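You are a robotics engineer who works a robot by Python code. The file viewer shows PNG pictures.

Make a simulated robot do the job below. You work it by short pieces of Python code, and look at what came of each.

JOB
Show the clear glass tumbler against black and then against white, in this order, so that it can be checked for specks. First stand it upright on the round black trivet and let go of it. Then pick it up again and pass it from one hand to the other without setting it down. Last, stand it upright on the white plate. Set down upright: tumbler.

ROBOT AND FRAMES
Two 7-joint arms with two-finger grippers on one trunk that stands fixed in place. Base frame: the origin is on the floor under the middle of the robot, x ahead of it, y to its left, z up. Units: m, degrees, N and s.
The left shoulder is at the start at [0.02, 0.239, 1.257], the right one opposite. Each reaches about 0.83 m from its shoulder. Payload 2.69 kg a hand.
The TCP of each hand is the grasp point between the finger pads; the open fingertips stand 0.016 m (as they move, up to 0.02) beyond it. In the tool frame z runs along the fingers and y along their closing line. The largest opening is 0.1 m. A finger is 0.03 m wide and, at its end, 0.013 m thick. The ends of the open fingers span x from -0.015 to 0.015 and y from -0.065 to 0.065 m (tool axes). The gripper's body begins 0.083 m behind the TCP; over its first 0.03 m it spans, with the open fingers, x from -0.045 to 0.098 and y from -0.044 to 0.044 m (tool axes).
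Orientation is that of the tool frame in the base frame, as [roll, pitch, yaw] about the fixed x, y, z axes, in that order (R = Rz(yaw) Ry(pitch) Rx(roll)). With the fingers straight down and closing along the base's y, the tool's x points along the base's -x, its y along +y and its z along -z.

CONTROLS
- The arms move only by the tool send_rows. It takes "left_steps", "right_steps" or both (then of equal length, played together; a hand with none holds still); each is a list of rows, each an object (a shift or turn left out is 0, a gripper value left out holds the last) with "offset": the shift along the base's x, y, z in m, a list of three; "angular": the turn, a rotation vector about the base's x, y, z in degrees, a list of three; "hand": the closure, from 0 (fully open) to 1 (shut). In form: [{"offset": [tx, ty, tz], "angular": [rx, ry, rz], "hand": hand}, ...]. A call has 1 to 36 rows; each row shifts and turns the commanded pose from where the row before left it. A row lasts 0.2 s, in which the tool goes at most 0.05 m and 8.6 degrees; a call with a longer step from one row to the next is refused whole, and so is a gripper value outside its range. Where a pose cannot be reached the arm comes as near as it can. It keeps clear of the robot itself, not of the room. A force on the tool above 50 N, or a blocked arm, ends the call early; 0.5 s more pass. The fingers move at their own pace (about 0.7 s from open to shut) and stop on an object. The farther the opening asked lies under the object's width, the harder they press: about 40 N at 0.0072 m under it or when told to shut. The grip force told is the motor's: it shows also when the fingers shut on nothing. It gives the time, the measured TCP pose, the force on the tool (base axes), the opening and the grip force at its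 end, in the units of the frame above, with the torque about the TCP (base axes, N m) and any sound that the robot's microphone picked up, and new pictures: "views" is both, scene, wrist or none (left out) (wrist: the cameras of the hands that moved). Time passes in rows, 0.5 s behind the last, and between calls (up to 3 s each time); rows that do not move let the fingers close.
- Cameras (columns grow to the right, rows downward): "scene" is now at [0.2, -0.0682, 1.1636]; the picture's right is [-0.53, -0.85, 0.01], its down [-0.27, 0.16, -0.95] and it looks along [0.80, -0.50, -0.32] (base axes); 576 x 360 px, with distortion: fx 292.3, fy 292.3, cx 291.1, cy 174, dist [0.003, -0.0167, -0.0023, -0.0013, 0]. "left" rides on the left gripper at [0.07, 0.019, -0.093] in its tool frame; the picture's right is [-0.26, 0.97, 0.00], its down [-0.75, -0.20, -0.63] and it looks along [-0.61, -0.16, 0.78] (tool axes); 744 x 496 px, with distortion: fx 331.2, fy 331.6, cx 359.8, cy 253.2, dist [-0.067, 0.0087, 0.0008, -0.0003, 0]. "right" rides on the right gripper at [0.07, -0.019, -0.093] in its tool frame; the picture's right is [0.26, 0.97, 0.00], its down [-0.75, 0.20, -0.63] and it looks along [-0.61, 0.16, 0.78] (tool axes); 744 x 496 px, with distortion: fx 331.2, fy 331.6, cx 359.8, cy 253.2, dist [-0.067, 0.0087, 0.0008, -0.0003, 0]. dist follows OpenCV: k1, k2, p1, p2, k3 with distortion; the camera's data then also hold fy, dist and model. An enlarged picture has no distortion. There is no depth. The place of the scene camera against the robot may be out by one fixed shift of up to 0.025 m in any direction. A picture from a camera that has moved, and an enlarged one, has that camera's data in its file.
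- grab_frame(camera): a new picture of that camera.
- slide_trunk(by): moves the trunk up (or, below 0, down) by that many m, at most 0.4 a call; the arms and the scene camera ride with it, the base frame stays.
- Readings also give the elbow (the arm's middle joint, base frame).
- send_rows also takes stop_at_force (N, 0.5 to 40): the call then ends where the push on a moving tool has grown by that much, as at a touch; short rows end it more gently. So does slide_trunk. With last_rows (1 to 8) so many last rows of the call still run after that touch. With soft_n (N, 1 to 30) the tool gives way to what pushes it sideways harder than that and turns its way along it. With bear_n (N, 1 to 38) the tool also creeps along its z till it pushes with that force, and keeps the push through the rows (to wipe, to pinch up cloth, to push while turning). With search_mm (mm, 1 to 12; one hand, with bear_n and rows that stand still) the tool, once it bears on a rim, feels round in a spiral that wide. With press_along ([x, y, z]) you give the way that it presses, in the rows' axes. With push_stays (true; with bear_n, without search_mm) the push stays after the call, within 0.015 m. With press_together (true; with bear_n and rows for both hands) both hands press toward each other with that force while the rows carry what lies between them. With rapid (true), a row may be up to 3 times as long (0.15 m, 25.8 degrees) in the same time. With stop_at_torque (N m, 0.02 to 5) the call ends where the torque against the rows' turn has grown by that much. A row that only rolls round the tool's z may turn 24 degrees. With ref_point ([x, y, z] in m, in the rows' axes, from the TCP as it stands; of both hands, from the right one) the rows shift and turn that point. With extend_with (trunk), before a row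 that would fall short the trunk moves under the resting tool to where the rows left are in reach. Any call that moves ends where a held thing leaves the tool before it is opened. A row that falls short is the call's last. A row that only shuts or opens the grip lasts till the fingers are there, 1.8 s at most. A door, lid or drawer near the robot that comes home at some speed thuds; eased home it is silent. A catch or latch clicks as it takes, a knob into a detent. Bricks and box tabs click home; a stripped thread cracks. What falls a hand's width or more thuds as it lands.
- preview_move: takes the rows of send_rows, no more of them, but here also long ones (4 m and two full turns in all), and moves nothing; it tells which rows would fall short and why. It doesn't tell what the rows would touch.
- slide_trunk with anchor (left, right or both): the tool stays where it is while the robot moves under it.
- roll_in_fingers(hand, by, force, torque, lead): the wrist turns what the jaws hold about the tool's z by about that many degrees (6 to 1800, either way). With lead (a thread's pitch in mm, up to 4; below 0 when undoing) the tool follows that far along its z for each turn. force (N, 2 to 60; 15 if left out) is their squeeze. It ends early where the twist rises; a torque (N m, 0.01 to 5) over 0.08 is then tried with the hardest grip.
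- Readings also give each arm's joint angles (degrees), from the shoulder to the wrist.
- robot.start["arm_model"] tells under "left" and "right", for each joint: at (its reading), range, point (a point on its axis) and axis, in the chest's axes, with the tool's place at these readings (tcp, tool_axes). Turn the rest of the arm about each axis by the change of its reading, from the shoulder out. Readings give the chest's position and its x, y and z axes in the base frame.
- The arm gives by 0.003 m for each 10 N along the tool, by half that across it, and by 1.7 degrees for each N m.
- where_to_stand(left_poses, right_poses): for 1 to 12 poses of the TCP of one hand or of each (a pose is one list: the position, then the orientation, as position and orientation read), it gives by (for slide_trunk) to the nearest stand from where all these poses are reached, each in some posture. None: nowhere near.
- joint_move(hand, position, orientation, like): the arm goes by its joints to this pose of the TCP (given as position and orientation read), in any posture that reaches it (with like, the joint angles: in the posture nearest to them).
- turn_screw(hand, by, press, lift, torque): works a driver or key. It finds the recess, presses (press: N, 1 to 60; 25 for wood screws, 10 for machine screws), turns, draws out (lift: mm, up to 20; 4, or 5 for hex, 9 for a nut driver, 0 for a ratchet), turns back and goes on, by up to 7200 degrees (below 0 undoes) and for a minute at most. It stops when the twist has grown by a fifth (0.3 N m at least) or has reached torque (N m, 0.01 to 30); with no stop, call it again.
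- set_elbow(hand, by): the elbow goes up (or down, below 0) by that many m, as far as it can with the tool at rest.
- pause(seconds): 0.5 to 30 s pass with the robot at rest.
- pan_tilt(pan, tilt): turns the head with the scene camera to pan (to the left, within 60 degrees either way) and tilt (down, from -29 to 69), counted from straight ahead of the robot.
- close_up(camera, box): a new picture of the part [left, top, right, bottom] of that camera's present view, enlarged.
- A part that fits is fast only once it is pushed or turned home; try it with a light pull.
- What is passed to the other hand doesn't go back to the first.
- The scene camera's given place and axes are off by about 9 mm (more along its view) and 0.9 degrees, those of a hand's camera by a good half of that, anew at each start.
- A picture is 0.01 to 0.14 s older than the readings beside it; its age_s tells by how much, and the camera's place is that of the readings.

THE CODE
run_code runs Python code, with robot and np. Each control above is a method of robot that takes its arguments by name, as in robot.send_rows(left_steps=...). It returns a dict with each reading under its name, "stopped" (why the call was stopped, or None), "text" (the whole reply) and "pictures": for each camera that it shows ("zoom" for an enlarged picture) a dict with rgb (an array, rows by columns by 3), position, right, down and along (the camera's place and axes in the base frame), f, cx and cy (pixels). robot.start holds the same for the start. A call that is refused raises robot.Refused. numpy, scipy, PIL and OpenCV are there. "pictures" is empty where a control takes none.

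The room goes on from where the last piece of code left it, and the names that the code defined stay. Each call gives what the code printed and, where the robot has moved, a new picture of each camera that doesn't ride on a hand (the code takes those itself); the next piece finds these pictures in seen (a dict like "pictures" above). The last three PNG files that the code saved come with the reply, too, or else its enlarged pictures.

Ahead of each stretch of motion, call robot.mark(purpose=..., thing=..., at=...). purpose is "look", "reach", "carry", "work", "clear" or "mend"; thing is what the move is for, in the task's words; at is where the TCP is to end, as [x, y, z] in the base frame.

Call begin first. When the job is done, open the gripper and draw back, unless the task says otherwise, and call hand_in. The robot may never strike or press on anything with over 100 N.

Request:
begin()

```text
The code runs in /workdir/runs/start0.
clock: 0.0
left_position: [0.431, -0.0069, 1.1622]
left_orientation: [179.8, 0.0, 180.0]
left_wrist_force: [0.4, -0.2, 0.2]
left_wrist_torque: [0.02, 0.0, 0.0]
left_opening: 0.0997
left_grip_force: 0.1
left_joint angles: [146.8, -8.1, 37.5, 91.9, -17.4, -57.1, 45.5]
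left_elbow: [0.2106, 0.1773, 1.5071]
right_position: [0.3435, -0.4402, 1.1379]
right_orientation: [179.8, 0.0, 179.8]
right_wrist_force: [-1.4, 0.3, 0.1]
right_wrist_torque: [-0.03, -0.04, -0.02]
right_opening: 0.1
right_grip_force: 0.0
right_joint angles: [169.0, 21.8, -25.6, 117.5, -19.8, -43.5, -15.8]
right_elbow: [0.1021, -0.3686, 1.5405]
trunk travel left (down, up): [-0.484, 0.206]
chest position: [0.0219, -0.0006, 1.2564]
chest axes: [[0.9999, -0.0001, -0.0172], [0.0001, 1.0, 0.0001], [0.0172, -0.0001, 0.9999]]
head pan, tilt: [-31.8, 17.7]
at 0 s; pictures: scene
```

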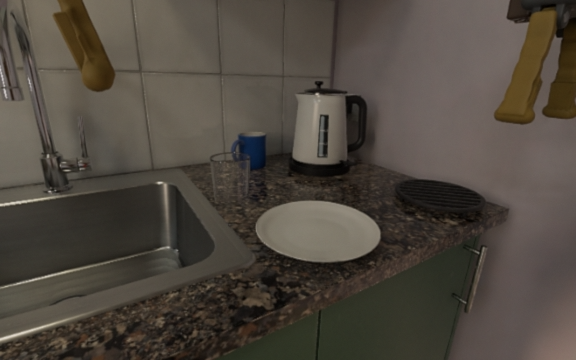

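```python
from PIL import Image
import cv2, json
print(robot.start.keys())
print(robot.start['arm_model'])
def save(p,name,s=1):
    im=Image.fromarray(p['rgb'])
    if s!=1: im=im.resize((int(im.width*s),int(im.height*s)),Image.LANCZOS)
    im.save(name)
P0={}
for c in ['scene','left','right']:
    r=robot.grab_frame(camera=c)
    P0[c]=r['pictures'][c]
    print({k:v for k,v in P0[c].items() if k!='rgb'})
    save(P0[c],c+'0.png',2 if c=='scene' else 1.5)
```

```text
dict_keys(['stopped', 'text', 'clock', 'left_position', 'left_orientation', 'left_wrist_force', 'left_wrist_torque', 'left_opening', 'left_grip_force', 'left_joint angles', 'left_elbow', 'right_position', 'right_orientation', 'right_wrist_force', 'right_wrist_torque', 'right_opening', 'right_grip_force', 'right_joint angles', 'right_elbow', 'trunk travel left (down, up)', 'chest position', 'chest axes', 'head pan, tilt', 'pictures', 'arm_model'])
{'left': {'at': [146.78, -8.08, 37.51, 91.95, -17.42, -57.15, 45.49], 'range': [[-66.0, 170.0], [-23.0, 147.0], [-147.0, 147.0], [2.0, 144.0], [-164.0, 164.0], [-115.0, 115.0], [-172.0, 172.0]], 'point': [[-0.0017, 0.1699, 0.0004], [-0.0017, 0.2389, 0.0004], [0.0494, 0.2253, 0.0814], [0.1871, 0.1758, 0.2558], [0.2611, 0.1141, 0.2301], [0.384, -0.0069, 0.1242], [0.3858, -0.0067, 0.0692]], 'axis': [[0.0, -1.0, 0.0001], [-0.8459, 0.0, 0.5334], [-0.5281, 0.1404, -0.8375], [0.5745, 0.7854, -0.2305], [-0.607, 0.5977, 0.5237], [-0.7125, -0.7012, -0.0256], [-0.0337, -0.0022, 0.9994]], 'slides': [False, False, False, False, False, False, False], 'tcp': [0.3909, -0.0064, -0.0807], 'tool_axes': [[-0.9994, -0.0002, -0.0337], [-0.0003, 1.0, 0.0022], [0.0337, 0.0022, -0.9994]]}, 'right': {'at': [168.96, 21.76, -25.64, 117.53, -19.77, -43.54, -15.79], 'range': [[-66.0, 170.0],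 [-23.0, 147.0], [-147.0, 147.0], [2.0, 144.0], [-164.0, 164.0], [-115.0, 115.0], [-172.0, 172.0]], 'point': [[-0.0017, -0.1697, 0.0004], [-0.0017, -0.2387, 0.0004], [0.014, -0.2746, 0.0889], [0.076, -0.3701, 0.286], [0.1575, -0.4029, 0.2388], [0.2966, -0.4404, 0.0966], [0.2985, -0.4402, 0.0417]], 'axis': [[0.0, -1.0, 0.0001], [0.9847, 0.0, -0.1745], [0.1621, -0.3706, 0.9145], [0.4844, 0.8373, 0.2535], [0.6874, -0.1851, -0.7023], [-0.2728, -0.962, -0.0135], [0.0347, 0.0042, -0.9994]], 'slides': [False, False, False, False, False, False, False], 'tcp': [0.3037, -0.4396, -0.1082], 'tool_axes': [[-0.9994, 0.001, -0.0347], [0.0009, 1.0, 0.0042], [0.0347, 0.0042, -0.9994]]}}
{'position': array([ 0.2   , -0.0682,  1.1636]), 'right': array([-0.5268, -0.8499,  0.009 ]), 'down': array([-0.2748,  0.1602, -0.9481]), 'along': array([ 0.8044, -0.5019, -0.3179]), 'f': 292.3, 'cx': 291.1, 'cy': 174.0, 'fy': 292.3, 'dist': array([ 0.003 , -0.0167, -0.0023, -0.0013,  0.    ]), 'model': 'radial', 'age_s': 0.049}
{'position': array([0.3607, 0.0112, 1.254 ]), 'right': array([0.2583, 0.9661, 0.0032]), 'down': array([ 0.7508, -0.2029,  0.6286]), 'along': array([ 0.6079, -0.16  , -0.7778]), 'f': 331.2, 'cx': 359.8, 'cy': 253.2, 'fy': 331.6, 'dist': array([-0.067 ,  0.0087,  0.0008, -0.0003,  0.    ]), 'model': 'radial', 'age_s': 0.025}
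{'position': array([ 0.2733, -0.4595,  1.2302]), 'right': array([-0.256 ,  0.9667,  0.0044]), 'down': array([0.7504, 0.1958, 0.6314]), 'along': array([ 0.6095,  0.1649, -0.7755]), 'f': 331.2, 'cx': 359.8, 'cy': 253.2, 'fy': 331.6, 'dist': array([-0.067 ,  0.0087,  0.0008, -0.0003,  0.    ]), 'model': 'radial', 'age_s': 0.041}
at 0 s; pictures: scene0.png, left0.png, right0.png
```

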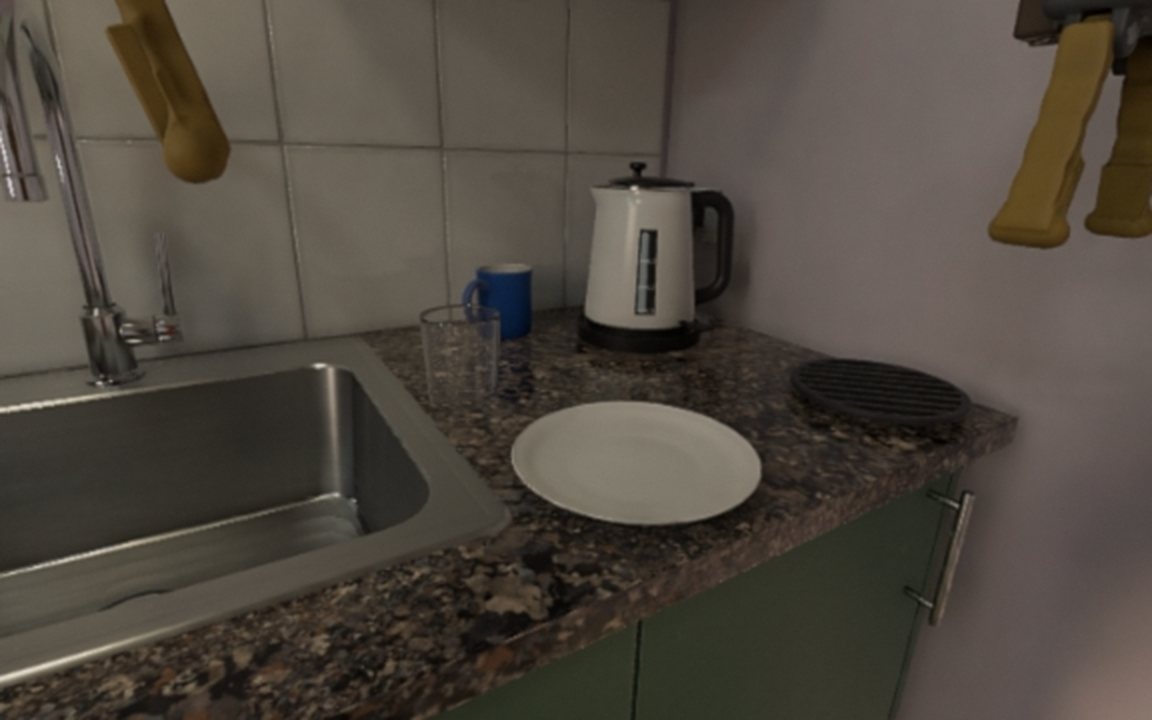

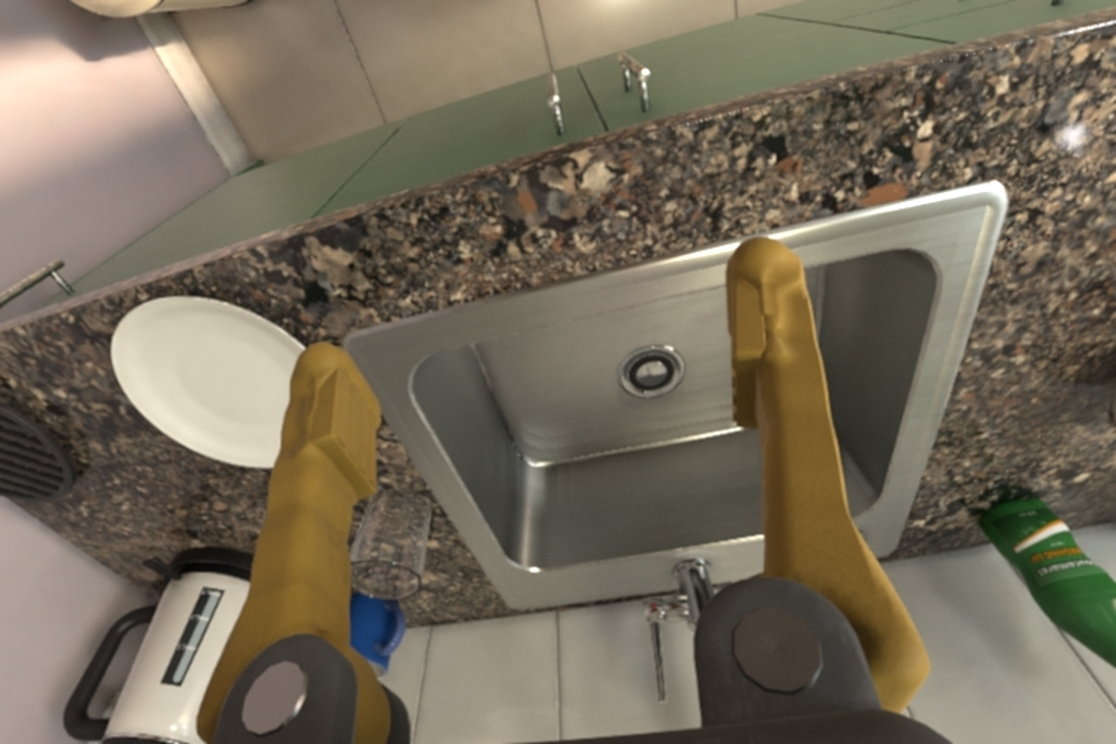

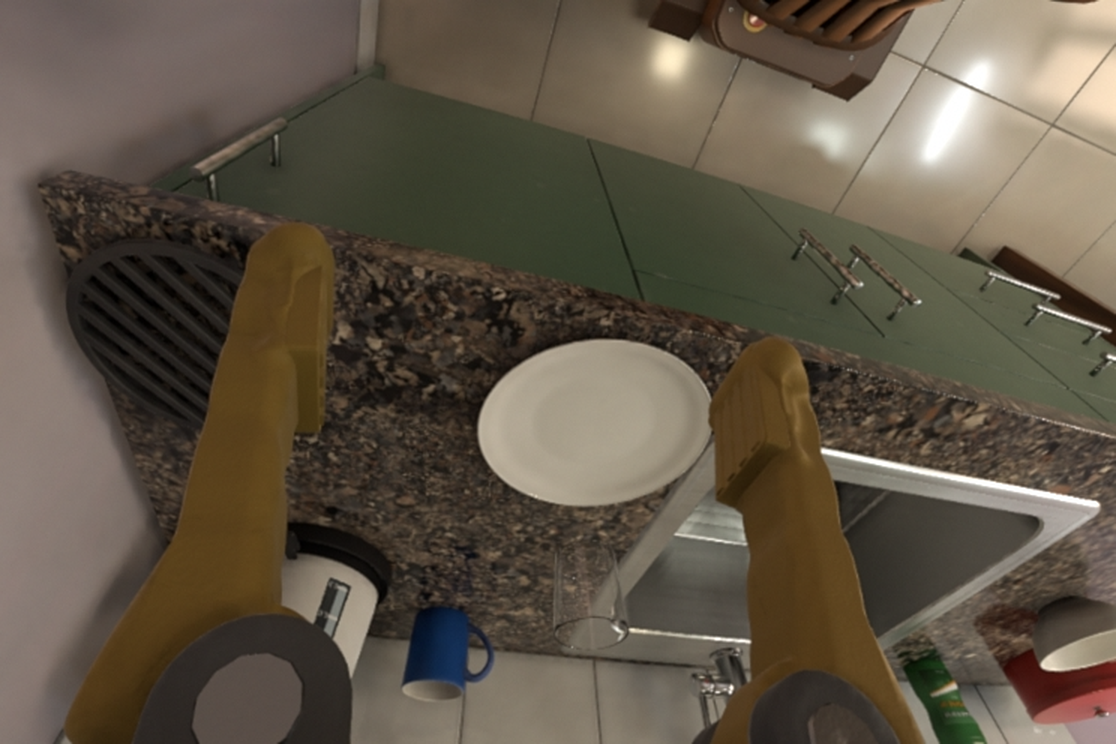

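```python
Z={}
def zoom(c,box,name):
    r=robot.close_up(camera=c,box=box); p=r['pictures']['zoom']; Z[name]=p
    print(name,p['rgb'].shape,{k:v for k,v in p.items() if k!='rgb'})
    save(p,name+'.png'); return p
zoom('scene',[190,135,280,215],'sg')
zoom('left',[205,315,315,415],'lg')
zoom('right',[340,345,450,445],'rg')
```

```text
sg (358, 576, 3) {'position': array([ 0.2   , -0.0682,  1.1636]), 'right': array([-0.5268, -0.8499,  0.009 ]), 'down': array([-0.2748,  0.1602, -0.9481]), 'along': array([ 0.8044, -0.5019, -0.3179]), 'f': 1308.2, 'cx': 538.9, 'cy': 174.4, 'age_s': 0.049}
lg (500, 744, 3) {'position': array([0.3607, 0.0112, 1.254 ]), 'right': array([0.2583, 0.9661, 0.0032]), 'down': array([ 0.7508, -0.2029,  0.6286]), 'along': array([ 0.6079, -0.16  , -0.7778]), 'f': 1587.1, 'cx': 861.4, 'cy': -296.9, 'age_s': 0.025}
rg (500, 744, 3) {'position': array([ 0.2733, -0.4595,  1.2302]), 'right': array([-0.256 ,  0.9667,  0.0044]), 'down': array([0.7504, 0.1958, 0.6314]), 'along': array([ 0.6095,  0.1649, -0.7755]), 'f': 1584.3, 'cx': 198.6, 'cy': -440.5, 'age_s': 0.041}
at 0 s; pictures: sg.png, lg.png, rg.png
```

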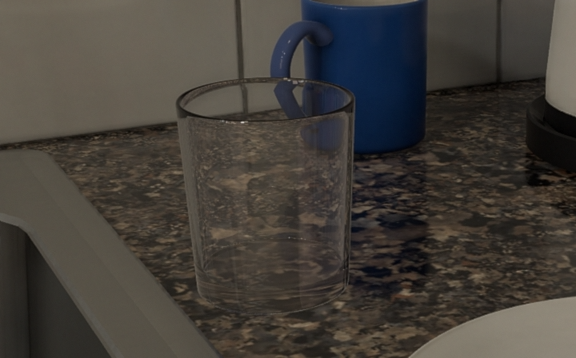

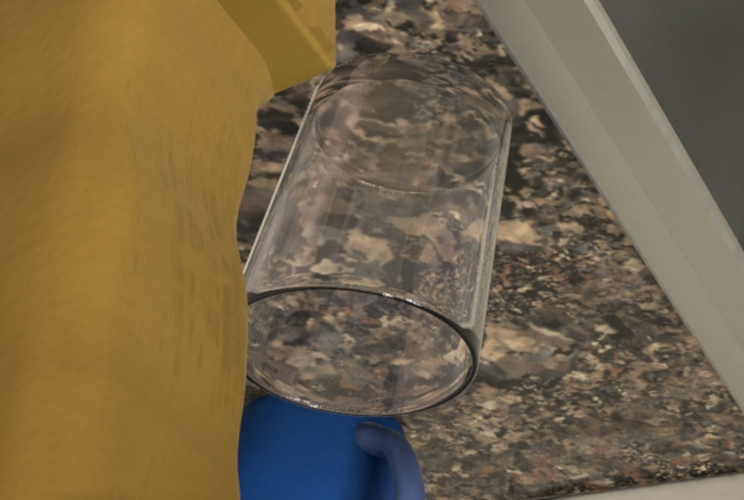

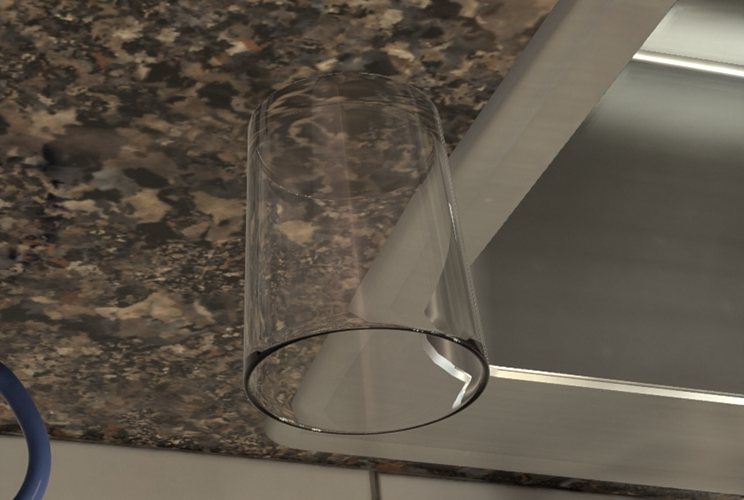

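```python
from scipy.optimize import least_squares
from scipy.spatial.transform import Rotation as Rot
def ray(p,u,v):
    fy=p.get('fy',p['f'])
    if 'dist' in p:
        K=np.array([[p['f'],0,p['cx']],[0,fy,p['cy']],[0,0,1]])
        x,y=cv2.undistortPointsIter(np.array([[[u,v]]],float),K,np.array(p['dist']),None,None,(3,50,1e-9))[0,0]
    else: x,y=(u-p['cx'])/p['f'],(v-p['cy'])/fy
    d=x*np.array(p['right'])+y*np.array(p['down'])+np.array(p['along'])
    return np.array(p['position']),d/np.linalg.norm(d)
def proj(p,X):
    X=np.atleast_2d(X)-np.array(p['position'])
    z=X@np.array(p['along']); x=X@np.array(p['right'])/z; y=X@np.array(p['down'])/z
    if 'dist' in p:
        k1,k2,p1,p2,k3=p['dist']; r2=x*x+y*y; s=1+k1*r2+k2*r2**2+k3*r2**3
        x,y=x*s+2*p1*x*y+p2*(r2+2*x*x), y*s+p1*(r2+2*y*y)+2*p2*x*y
    return np.c_[p['f']*x+p['cx'],p.get('fy',p['f'])*y+p['cy']]
def tri(obs):
    A=np.zeros((3,3));b=np.zeros(3);R=[ray(*o) for o in obs]
    for o,d in R:
        M=np.eye(3)-np.outer(d,d);A+=M;b+=M@o
    X=np.linalg.solve(A,b)
    return X,[round(float(np.linalg.norm(np.cross(X-o,d))),4) for o,d in R]
def onz(p,u,v,z):
    o,d=ray(p,u,v); return o+d*(z-o[2])/d[2]
def circ(c,r,n=200):
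    a=np.linspace(0,2*np.pi,n); return np.c_[c[0]+r*np.cos(a),c[1]+r*np.sin(a),np.full(n,c[2])]
def fitcirc(obs,x0):
    def res(x):
        out=[]
        for p,pts in obs:
            q=proj(p,circ(x[:3],x[3],1500))
            for t in pts: out.append(np.min(np.linalg.norm(q-np.array(t),axis=1))/p['f']*1000)
        return np.array(out)
    s=least_squares(res,x0,x_scale=0.01,diff_step=1e-4); return s.x,np.round(s.fun,1)
np.set_printoptions(precision=4,suppress=True)
print(tri([(Z['sg'],266,100),(Z['lg'],358,351),(Z['rg'],366,379)]))
print(tri([(Z['lg'],358,351),(Z['rg'],366,379)]))
rim=[(Z['sg'],[(176,104),(355,98),(265,78),(265,122),(210,84),(320,117)]),(Z['lg'],[(479,362),(330,286),(380,416),(250,297),(450,322),(280,396)]),(Z['rg'],[(244,381),(489,372),(366,324),(366,434),(290,337),(450,416)])]
print(fitcirc(rim,[.7,-.25,1.0,.04]))
print(fitcirc(rim[1:],[.7,-.25,1.0,.04]))
print(tri([(Z['sg'],273,280),(Z['lg'],413,117),(Z['rg'],346,128)]))
print(tri([(Z['lg'],413,117),(Z['rg'],346,128)]))
zoom('scene',[385,155,515,235],'st')
zoom('right',[20,140,200,300],'rt')
zoom('left',[0,240,110,350],'lt')
```

```text
(array([ 0.7766, -0.269 ,  0.9964]), [0.0064, 0.0065, 0.0013])
(array([ 0.7814, -0.266 ,  0.9929]), [0.0024, 0.0024])
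(array([ 0.4876, -0.2028,  1.0018,  0.284 ]), array([ 4.3,  1.1, 17.9, 15.7, 16.8, 14.5,  8.4, 46. , 37.1, 39.2, 18.6,
       22.9, 28.3, 15.8, 29.1, 38.2,  7.5, 15.8]))
(array([ 0.778 , -0.2657,  0.9949,  0.0403]), array([0.7, 2.4, 4.3, 4.2, 1. , 5. , 3.9, 3.3, 5.3, 5.1, 2.6, 3.2]))
(array([ 0.7761, -0.2687,  0.9063]), [0.0042, 0.0041, 0.0013])
(array([ 0.7791, -0.2666,  0.904 ]), [0.0015, 0.0015])
st (358, 576, 3) {'position': array([ 0.2   , -0.0682,  1.1636]), 'right': array([-0.5268, -0.8499,  0.009 ]), 'down': array([-0.2748,  0.1602, -0.9481]), 'along': array([ 0.8044, -0.5019, -0.3179]), 'f': 1276.1, 'cx': -410.5, 'cy': 85.2, 'age_s': 0.049}
rt (500, 744, 3) {'position': array([ 0.2733, -0.4595,  1.2302]), 'right': array([-0.256 ,  0.9667,  0.0044]), 'down': array([0.7504, 0.1958, 0.6314]), 'along': array([ 0.6095,  0.1649, -0.7755]), 'f': 960.8, 'cx': 1140.2, 'cy': 355.7, 'age_s': 0.041}
lt (500, 744, 3) {'position': array([0.3607, 0.0112, 1.254 ]), 'right': array([0.2583, 0.9661, 0.0032]), 'down': array([ 0.7508, -0.2029,  0.6286]), 'along': array([ 0.6079, -0.16  , -0.7778]), 'f': 1389.2, 'cx': 1735.2, 'cy': 61.5, 'age_s': 0.025}
at 0 s; pictures: st.png, rt.png, lt.png
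```

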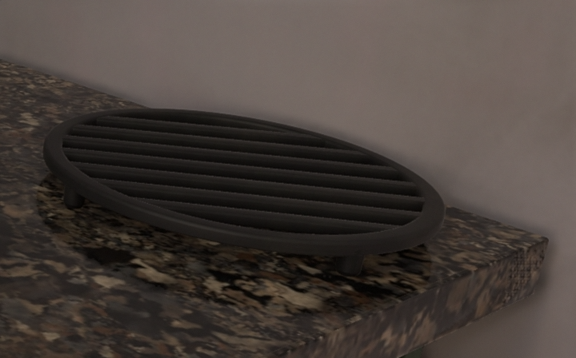

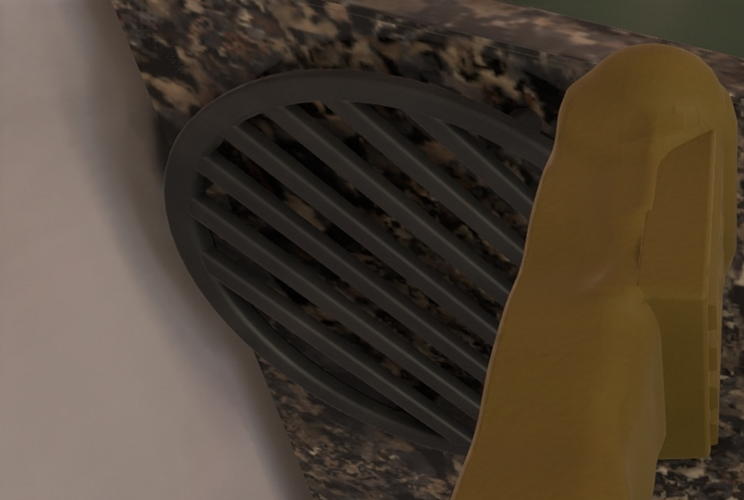

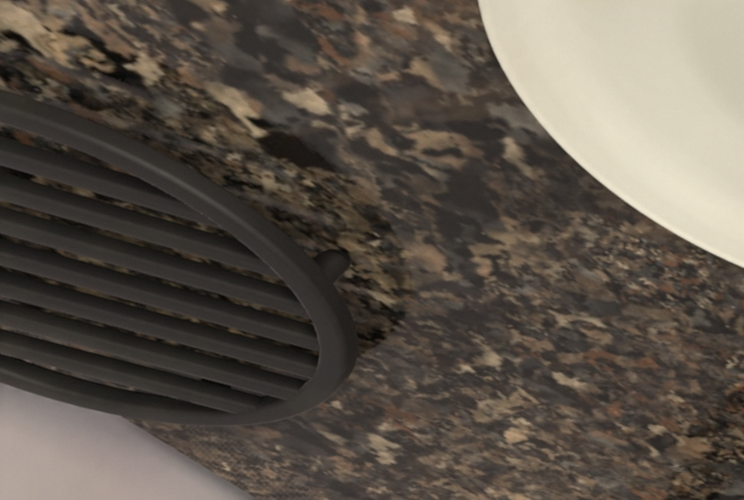

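```python
zoom('scene',[245,185,395,275],'sp')
zoom('right',[305,210,490,350],'rp')
zoom('left',[60,185,260,325],'lp')
```

```text
sp (358, 576, 3) {'position': array([ 0.2   , -0.0682,  1.1636]), 'right': array([-0.5268, -0.8499,  0.009 ]), 'down': array([-0.2748,  0.1602, -0.9481]), 'along': array([ 0.8044, -0.5019, -0.3179]), 'f': 1119.9, 'cx': 176.5, 'cy': -36.4, 'age_s': 0.049}
rp (500, 744, 3) {'position': array([ 0.2733, -0.4595,  1.2302]), 'right': array([-0.256 ,  0.9667,  0.0044]), 'down': array([0.7504, 0.1958, 0.6314]), 'along': array([ 0.6095,  0.1649, -0.7755]), 'f': 1168.0, 'cx': 235.9, 'cy': 153.9, 'age_s': 0.041}
lp (500, 744, 3) {'position': array([0.3607, 0.0112, 1.254 ]), 'right': array([0.2583, 0.9661, 0.0032]), 'down': array([ 0.7508, -0.2029,  0.6286]), 'along': array([ 0.6079, -0.16  , -0.7778]), 'f': 1118.2, 'cx': 1077.5, 'cy': 244.7, 'age_s': 0.025}
at 0 s; pictures: sp.png, rp.png, lp.png
```

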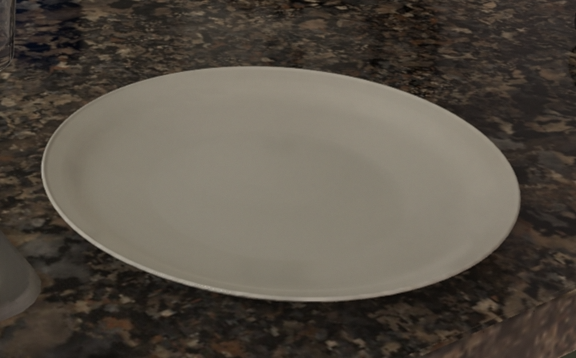

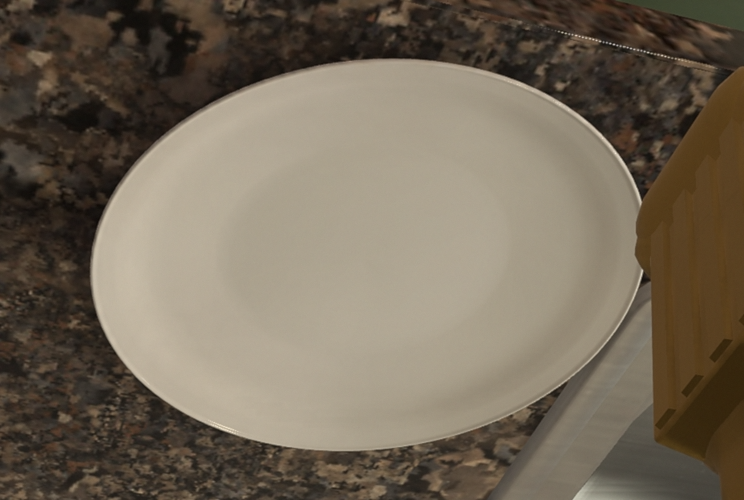

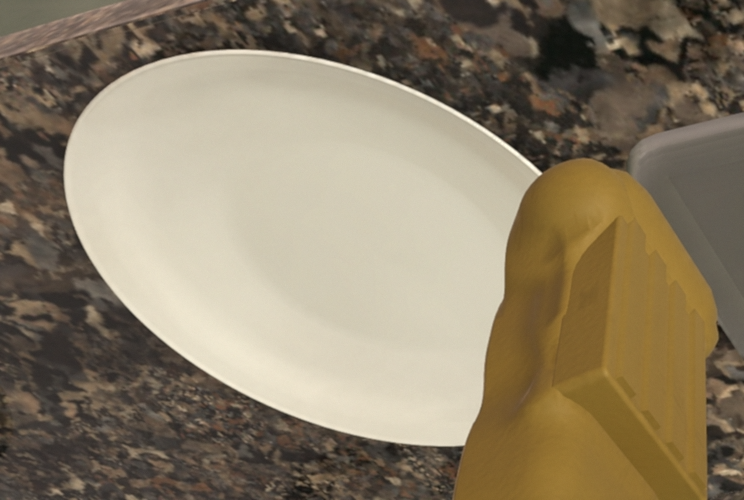

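```python
plate=[(Z['sp'],[(41,168),(520,200),(255,66),(315,302),(100,96),(100,247),(450,112),(450,277)]),
 (Z['rp'],[(90,275),(400,59),(340,451),(200,109),(200,423),(560,102),(560,385),(630,305),(625,166)]),
 (Z['lp'],[(64,175),(230,49),(430,446),(120,79),(150,331),(300,418),(450,108),(530,166)])]
triv=[(Z['st'],[(43,150),(445,212),(180,108),(320,256),(100,205),(200,240),(350,142),(400,250),(90,114)]),
 (Z['rt'],[(164,195),(320,69),(220,97),(450,96),(530,132),(215,310),(300,391),(430,449)]),
 (Z['lt'],[(0,90),(150,145),(280,231),(357,345),(300,412),(200,425),(50,402)])]
def adj(p,d):
    q=dict(p); R=Rot.from_rotvec(d[3:]).as_matrix()
    q['position']=np.array(p['position'])+d[:3]
    for k in['right','down','along']: q[k]=R@np.array(p[k])
    return q
def cres(p,pts,c):
    out=[]
    for t in pts:
        X=onz(p,*t,c[2]); v=X-c[:3]; Y=c[:3]+v/np.linalg.norm(v)*c[3]
        tn=np.array([-v[1],v[0],0]); a=proj(p,Y)[0]; b=proj(p,Y+tn*1e-3)[0]-a; b/=np.linalg.norm(b)
        e=np.array(t)-a; out.append((e[0]*b[1]-e[1]*b[0])/p['f'])
    return np.array(out)
def camof(p):
    for i,c in enumerate(['scene','left','right']):
        if np.allclose(p['position'],P0[c]['position'],atol=1e-3): return i
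def topdown(p,z,x0=.4,x1=1.15,y0=-.9,y1=.2,s=1000):
    ys=np.arange(y1,y0,-1/s); xs=np.arange(x1,x0,-1/s)
    Y,X=np.meshgrid(ys,xs); q=proj(p,np.c_[X.ravel(),Y.ravel(),np.full(X.size,z)]).astype(np.float32)
    return cv2.remap(p['rgb'],q[:,0].reshape(X.shape),q[:,1].reshape(X.shape),cv2.INTER_CUBIC)
def res(x):
    D=x[:18].reshape(3,6); out=[]
    for k,ob in enumerate([rim,plate,triv]):
        c=x[18+4*k:22+4*k]
        for p,pts in ob: out+=list(cres(adj(p,D[camof(p)]),pts,c)/0.001)
    out+=list(D[0,:3]/0.012)+list(D[0,3:]/0.01)+list(D[1:,:3].ravel()/0.003)+list(D[1:,3:].ravel()/0.006)
    return np.array(out)
x0=np.r_[np.zeros(18),.778,-.266,.995,.04,.58,-.35,.92,.1,.5,-.7,.92,.09]
s=least_squares(res,x0,x_scale=0.01)
print(s.x[:18].reshape(3,6)); print(s.x[18:].reshape(3,4)); print(np.round(s.fun,1))
print(np.sqrt(np.diag(np.linalg.inv(s.jac.T@s.jac)))[18:].reshape(3,4))
D=s.x[:18].reshape(3,6)
for i,c in enumerate(['scene','left','right']):
    Image.fromarray(topdown(adj(P0[c],D[i]),0.9)).save('td_'+c+'.png')
```

```text
[[ 0.0207 -0.0007 -0.0051 -0.0081  0.0146  0.0044]
 [-0.0033  0.0002  0.007   0.005   0.0053 -0.0004]
 [ 0.002  -0.0001 -0.0066  0.0093  0.0029 -0.0055]]
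[[ 0.7792 -0.2693  0.9921  0.0401]
 [ 0.5583 -0.3331  0.9239  0.0996]
 [ 0.5556 -0.6624  0.9143  0.093 ]]
[-0.5 -0.1  0.9  1.7  0.2  0.5 -1.   1.3 -0.  -1.4  1.3  1.1  0.4  0.1
 -0.1  0.  -1.4 -0.2 -1.6 -1.1  1.5  0.4  0.8  1.2  0.7  0.2 -1.1  0.7
  1.  -0.1 -1.2 -0.2 -0.1 -1.1 -0.6  0.7 -1.1 -0.   0.5  0.2  1.1  0.2
  1.8  3.3  2.4 -1.8 -0.9 -1.3 -2.1 -2.7  0.5  0.6  0.1 -2.8  1.8  0.8
  0.   0.6 -2.8  1.   1.  -2.1 -1.  -0.4  2.1 -0.4 -3.8  1.7 -0.1 -0.4
 -0.8  1.5  0.4 -1.1  0.1  2.3  0.7 -0.  -2.2  0.8  0.9 -0.1  1.5  0.5
 -0.9]
[[0.0052 0.0028 0.0033 0.0004]
 [0.0034 0.0026 0.0037 0.0009]
 [0.0038 0.0052 0.0041 0.001 ]]
at 0 s; pictures: td_scene.png, td_left.png, td_right.png
```

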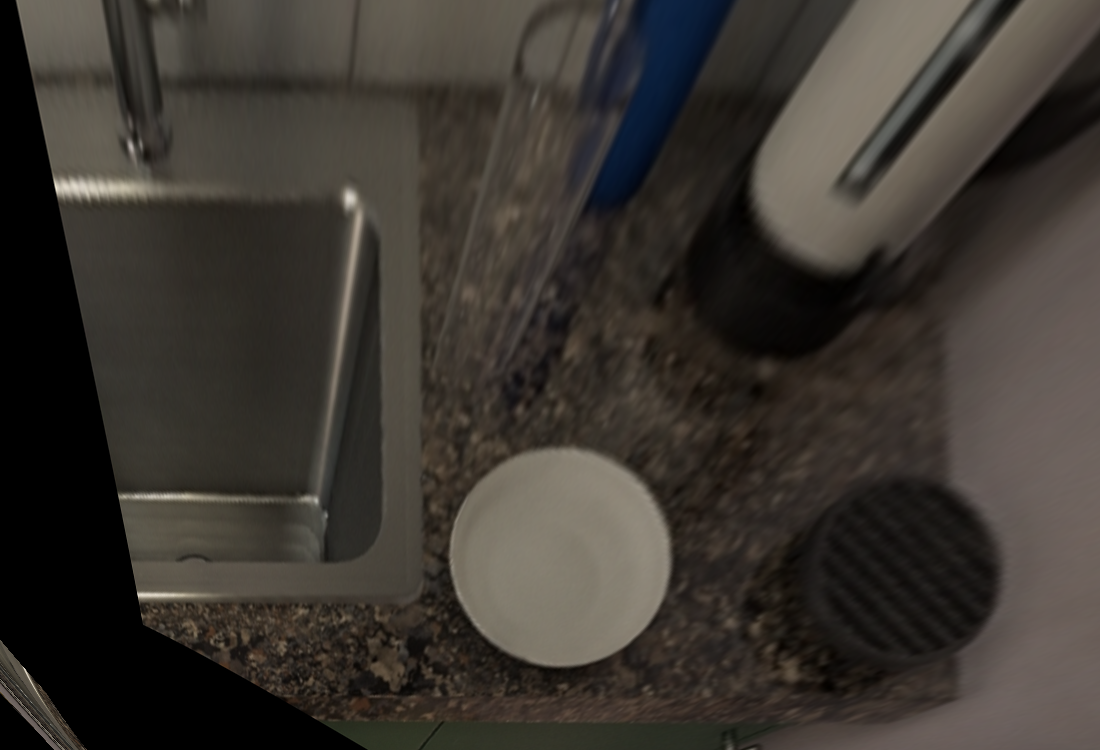

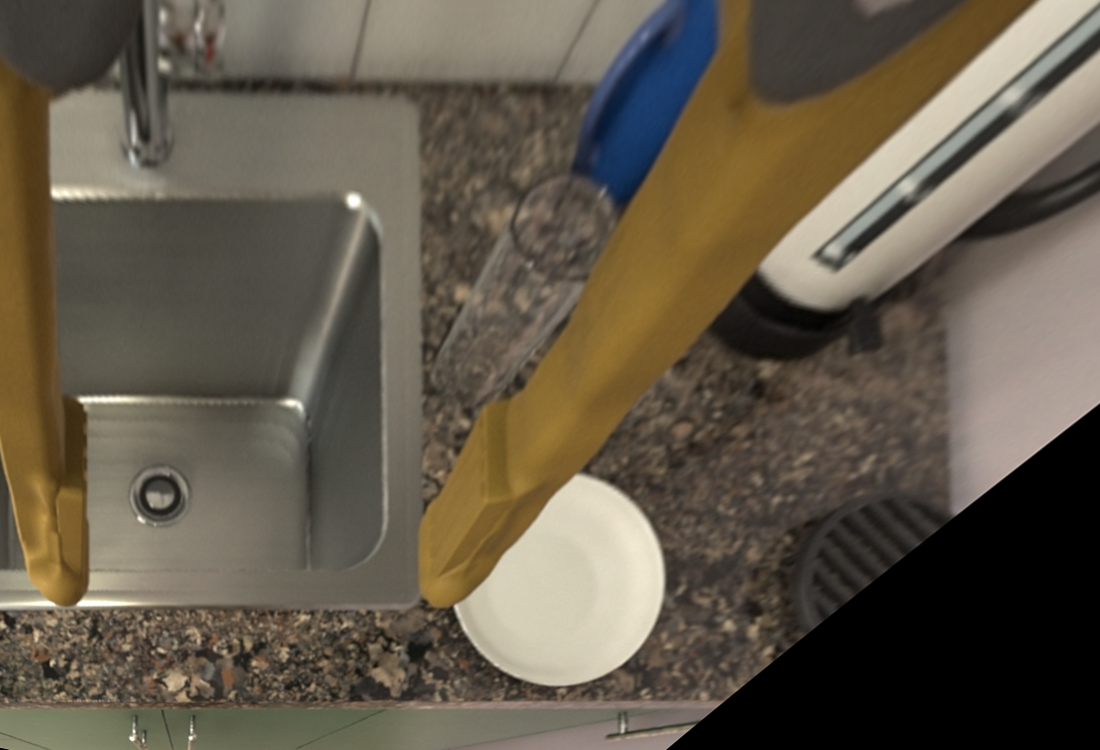

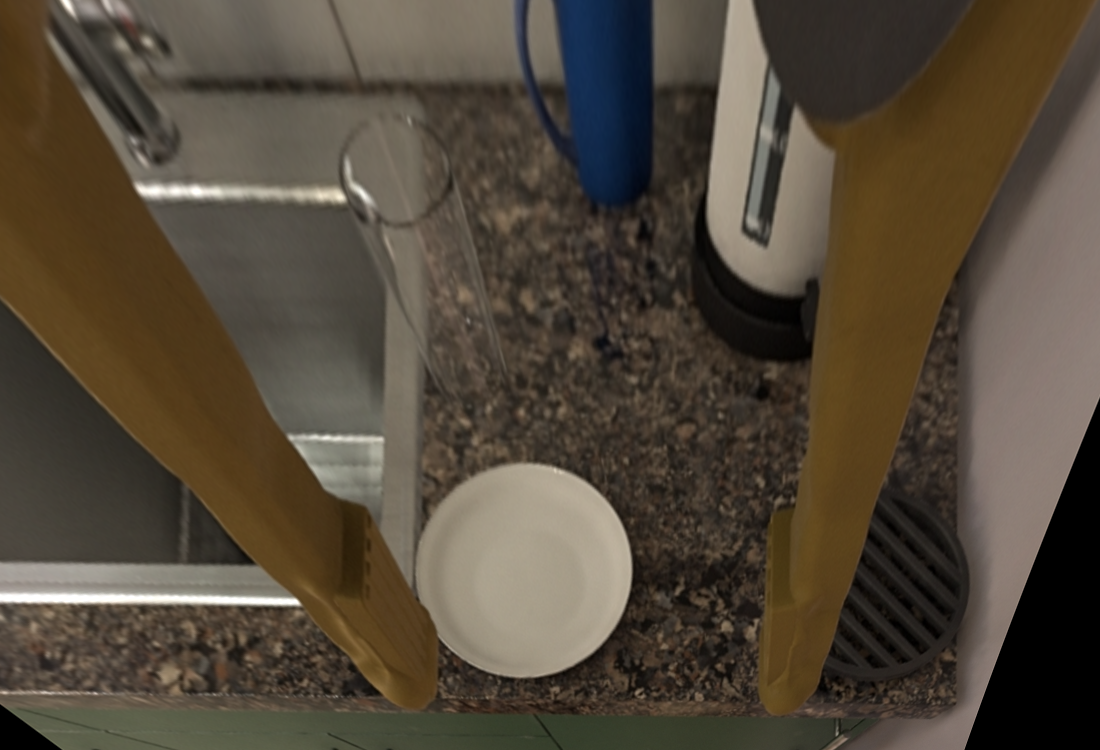

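```python
def RofE(e): return Rot.from_euler('xyz',e,degrees=True).as_matrix()
def EofR(R): return Rot.from_matrix(R).as_euler('xyz',degrees=True)
S0=robot.start
def totool(p,pos,ori):
    R=RofE(ori); q=dict(p); q['position']=R.T@(np.array(p['position'])-pos)
    for k in['right','down','along']: q[k]=R.T@np.array(p[k])
    return q
LT=totool(P0['left'],S0['left_position'],S0['left_orientation']); RT=totool(P0['right'],S0['right_position'],S0['right_orientation'])
def mir(p):
    q=dict(p)
    for k in['position','right','down','along']: q[k]=p[k]*np.array([1,-1,1])
    return q
for n,a,b in [('hub',(778,648),(273,697)),('tip',(765,238),(322,343)),('pad back corner inner cam side',(735,362),(364,492)),('pad back far',(738,426),(376,488)),('elbow of finger',(928,668),(198,722)),('pad front',(735,280),(338,368))]:
    print(n,tri([(LT,a[0]/1.5,a[1]/1.5),(mir(LT),b[0]/1.5,b[1]/1.5)]))
zoom('scene',[460,0,576,135],'sr')
zoom('scene',[20,0,160,100],'sl')
```

```text
hub (array([ 0.0171,  0.0279, -0.0721]), [0.0, 0.0])
tip (array([0.0133, 0.0568, 0.0159]), [0.0, 0.0])
pad back corner inner cam side (array([ 0.0095,  0.0357, -0.0286]), [0.0055, 0.0055])
pad back far (array([-0.0034,  0.0381, -0.0236]), [0.0003, 0.0003])
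elbow of finger (array([ 0.013 ,  0.0416, -0.0737]), [0.0007, 0.0007])
pad front (array([ 0.0152,  0.0445, -0.0019]), [0.0002, 0.0002])
sr (358, 576, 3) {'position': array([ 0.2   , -0.0682,  1.1636]), 'right': array([-0.5268, -0.8499,  0.009 ]), 'down': array([-0.2748,  0.1602, -0.9481]), 'along': array([ 0.8044, -0.5019, -0.3179]), 'f': 753.0, 'cx': -236.6, 'cy': 458.3, 'age_s': 0.049}
sl (358, 576, 3) {'position': array([ 0.2   , -0.0682,  1.1636]), 'right': array([-0.5268, -0.8499,  0.009 ]), 'down': array([-0.2748,  0.1602, -0.9481]), 'along': array([ 0.8044, -0.5019, -0.3179]), 'f': 1022.0, 'cx': 997.8, 'cy': 615.9, 'age_s': 0.049}
at 0 s; pictures: sr.png, sl.png
```

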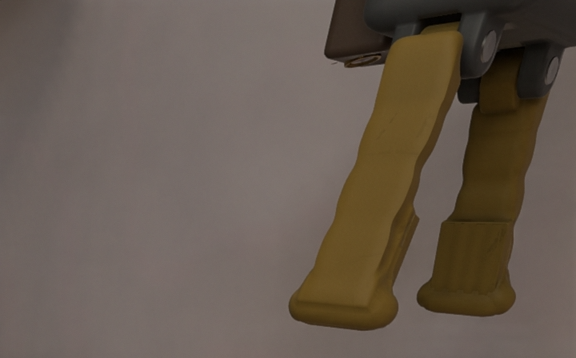

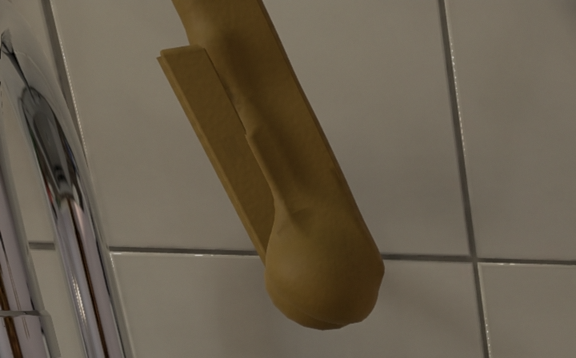

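```python
zoom('left',[160,215,290,345],'lf1')
zoom('left',[450,150,570,300],'lf2')
AM=S0['arm_model']
CH=np.array(S0['chest position']); CA=np.array(S0['chest axes']).T
def fk(side,q,full=False):
    m=AM[side]; R=np.eye(3); t=np.zeros(3); pts=[]
    for i in range(7):
        p=np.array(m['point'][i]); a=np.array(m['axis'][i]); a=a/np.linalg.norm(a)
        pts.append(R@p+t)
        Ri=Rot.from_rotvec(a*np.radians(q[i]-m['at'][i])).as_matrix()
        t=t+R@(p-Ri@p); R=R@Ri
    P=R@np.array(m['tcp'])+t; T=R@np.array(m['tool_axes']).T
    return (P,T,np.array(pts)) if full else (P,T)
def fkb(side,q,dz=0):
    P,T,pts=fk(side,q,True); c=CH+[0,0,dz]
    return CA@P+c,CA@T,pts@CA.T+c
for sd in['left','right']:
    P,T,pts=fkb(sd,S0[sd+'_joint angles']); print(P,EofR(T),pts[3],pts[5])
def Rtool(yaw,tilt,camup=True):
    y,t=np.radians([yaw,tilt]); z=np.array([np.cos(y)*np.cos(t),np.sin(y)*np.cos(t),-np.sin(t)])
    x=np.array([np.cos(y)*np.sin(t),np.sin(y)*np.sin(t),np.cos(t)])*(1 if camup else -1)
    return np.c_[x,np.cross(z,x),z]
def ik(side,P,R,q0,dz=0,w=1e-4):
    rg=np.array(AM[side]['range'])
    def f(q):
        p,T,_=fkb(side,q,dz)
        return np.r_[(p-P)*5,Rot.from_matrix(T@R.T).as_rotvec(),w*np.radians(q-q0)]
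    s=least_squares(f,np.clip(q0,rg[:,0]+1,rg[:,1]-1),bounds=(rg[:,0],rg[:,1]),max_nfev=60)
    return s.x,np.linalg.norm(s.fun[:6])
for cu in[True,False]:
  for tilt in[15,30]:
    print(cu,tilt)
    for nm,kw in [('R glass',dict(right_poses=[[.77,-.269,.965,*EofR(Rtool(0,tilt,cu))]])),('R trivet',dict(right_poses=[[.55,-.658,.985,*EofR(Rtool(-35,tilt,cu))]])),('L plate',dict(left_poses=[[.552,-.327,.945,*EofR(Rtool(-47,tilt,cu))]]))]:
        print(nm,robot.where_to_stand(**kw)['text'])
```

```text
lf1 (500, 744, 3) {'position': array([0.3607, 0.0112, 1.254 ]), 'right': array([0.2583, 0.9661, 0.0032]), 'down': array([ 0.7508, -0.2029,  0.6286]), 'along': array([ 0.6079, -0.16  , -0.7778]), 'f': 1241.2, 'cx': 888.4, 'cy': 147.0, 'age_s': 0.025}
lf2 (500, 744, 3) {'position': array([0.3607, 0.0112, 1.254 ]), 'right': array([0.2583, 0.9661, 0.0032]), 'down': array([ 0.7508, -0.2029,  0.6286]), 'along': array([ 0.6079, -0.16  , -0.7778]), 'f': 1070.0, 'cx': -126.4, 'cy': 345.0, 'age_s': 0.025}
[ 0.4117 -0.0073  1.1693] [ 179.9224    1.0296 -179.9634] [0.2133 0.175  1.509 ] [ 0.4081 -0.0076  1.3743]
[ 0.3242 -0.4402  1.1432] [179.7532   1.1159 179.988 ] [ 0.1026 -0.3709  1.541 ] [ 0.3202 -0.441   1.3481]
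True 15
R glass by: -0.2
R trivet by: -0.1
L plate by: None
True 30
R glass by: -0.2
R trivet by: -0.1
L plate by: None
False 15
R glass by: -0.2
R trivet by: -0.1
L plate by: None
False 30
R glass by: -0.2
R trivet by: -0.1
L plate by: None
at 0 s; pictures: scene, lf1.png, lf2.png
```

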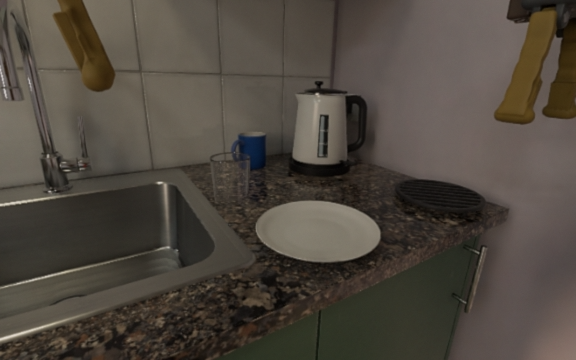

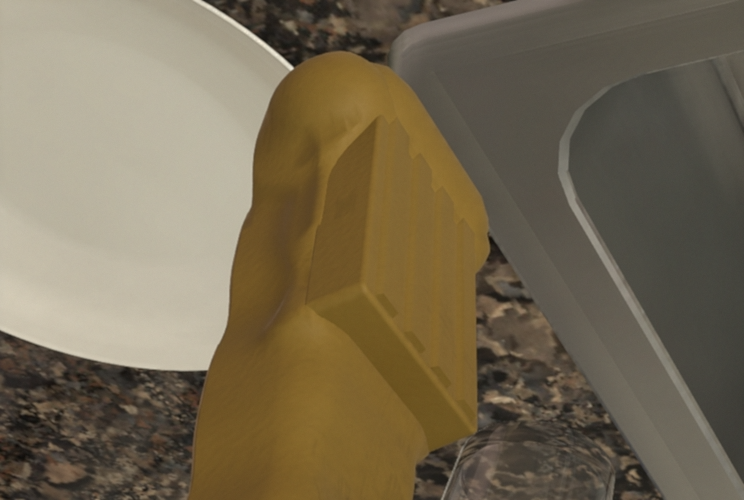

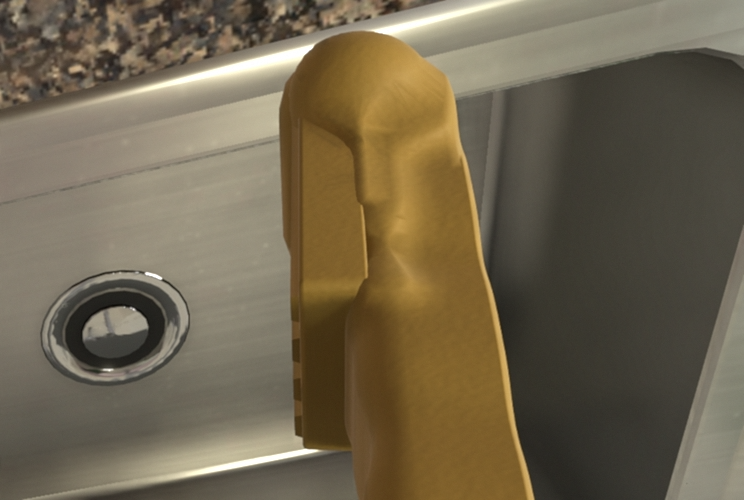

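```python
import time
PL=np.array([.558,-.333]); TR=np.array([.556,-.662]); GL=np.array([.779,-.269])
t0=time.time()
for cu in[True,False]:
  for yaw in[-50,-60,-70]:
    for tilt in[10,20,30]:
        o=[]
        for back in[0,.01,.02,.03,.04]:
            p=PL-back*np.array([np.cos(np.radians(-62)),np.sin(np.radians(-62))])
            r=robot.where_to_stand(left_poses=[[*p,.96,*EofR(Rtool(yaw,tilt,cu))]]); o.append(r['by'])
        print(cu,yaw,tilt,o,round(time.time()-t0))
        if time.time()-t0>100: break
for n,a,b in [('pad back near',(302,281),(366,284)),('pad back far',(302,446),(475,434)),('pad front near',(299,119),(381,117))]:
    A=totool(Z['lf2'],S0['left_position'],S0['left_orientation']);B=totool(Z['lf1'],S0['left_position'],S0['left_orientation'])
    print(n,tri([(A,*a),(mir(B),*b)]))
```

```text
True -50 10 [None, -0.2, -0.2, -0.2, -0.2] 0
True -50 20 [None, -0.2, -0.2, -0.2, -0.2] 1
True -50 30 [None, None, None, None, None] 1
True -60 10 [None, -0.2, -0.2, -0.2, -0.2] 2
True -60 20 [None, -0.2, -0.2, -0.2, -0.2] 2
True -60 30 [None, None, None, None, -0.2] 2
True -70 10 [None, None, -0.2, -0.2, -0.2] 3
True -70 20 [None, None, None, -0.2, -0.2] 3
True -70 30 [None, None, None, None, -0.2] 3
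False -50 10 [None, -0.3, -0.2, -0.2, -0.2] 4
False -50 20 [None, None, -0.1, -0.2, -0.2] 4
False -50 30 [None, None, None, None, None] 5
False -60 10 [None, -0.2, -0.2, -0.2, -0.2] 5
False -60 20 [None, -0.2, None, -0.2, -0.2] 6
False -60 30 [None, None, None, None, -0.3] 6
False -70 10 [None, None, -0.2, -0.2, -0.2] 7
False -70 20 [None, None, None, -0.2, -0.2] 7
False -70 30 [None, None, None, None, -0.2] 7
pad back near (array([ 0.0148,  0.038 , -0.0241]), [0.0001, 0.0001])
pad back far (array([-0.0028,  0.0376, -0.025 ]), [0.0003, 0.0003])
pad front near (array([ 0.0152,  0.0447, -0.0012]), [0.0002, 0.0002])
at 0 s; pictures: scene
```

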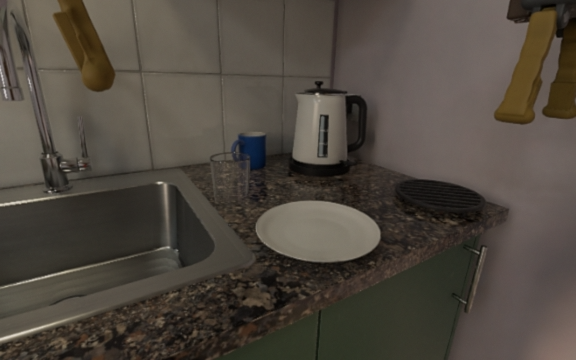

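```python
def Rytr(yaw,tilt,roll):
    # roll 0: camera on top; +-180: camera below
    return Rtool(yaw,tilt,True)@Rot.from_euler('z',roll,degrees=True).as_matrix()
def rows_from(poses,hands=None):
    rows=[]
    for i in range(1,len(poses)):
        (p0,R0),(p1,R1)=poses[i-1],poses[i]
        r={'offset':[float(v) for v in p1-p0],'angular':[float(v) for v in Rot.from_matrix(R1@R0.T).as_rotvec(degrees=True)]}
        if hands is not None and hands[i-1] is not None: r['hand']=float(hands[i-1])
        rows.append(r)
    return rows
def lin(W,ns):
    W=np.array(W,float); out=[W[0]]
    for i,n in enumerate(ns):
        for k in range(1,n+1): out.append(W[i]+(W[i+1]-W[i])*k/n)
    return np.array(out)
def toposes(V): return [(np.array(v[:3]),Rytr(*v[3:6])) for v in V]
print(EofR(Rytr(0,90,180)))
for sg in[1,-1]:
    W=[[*S0['right_position'],0,90,180*sg],[.66,-.27,1.2,0,20,0],[.774,-.269,1.15,0,20,0],[.72,-.29,1.23,0,20,0],[.552,-.659,1.23,-35,20,0],[.552,-.659,1.15,-35,20,0],[.48,-.61,1.19,-35,20,0],[.45,-.1,1.26,55,20,0]]
    ns=[12,2,2,4,1,2,6]
    for k in[2,5,7]:
        r=robot.preview_move(right_steps=rows_from(toposes(lin(W[:k+1],ns[:k]))))
        print(sg,k,r['text'])
print(r.keys())
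```

```text
[-180.    0. -180.]
1 2 every row is in reach
1 5 every row is in reach
1 7 every row is in reach
-1 2 every row is in reach
-1 5 every row is in reach
-1 7 every row is in reach
dict_keys(['stopped', 'text', 'every row is in reach', 'pictures'])
at 0 s; pictures: scene
```

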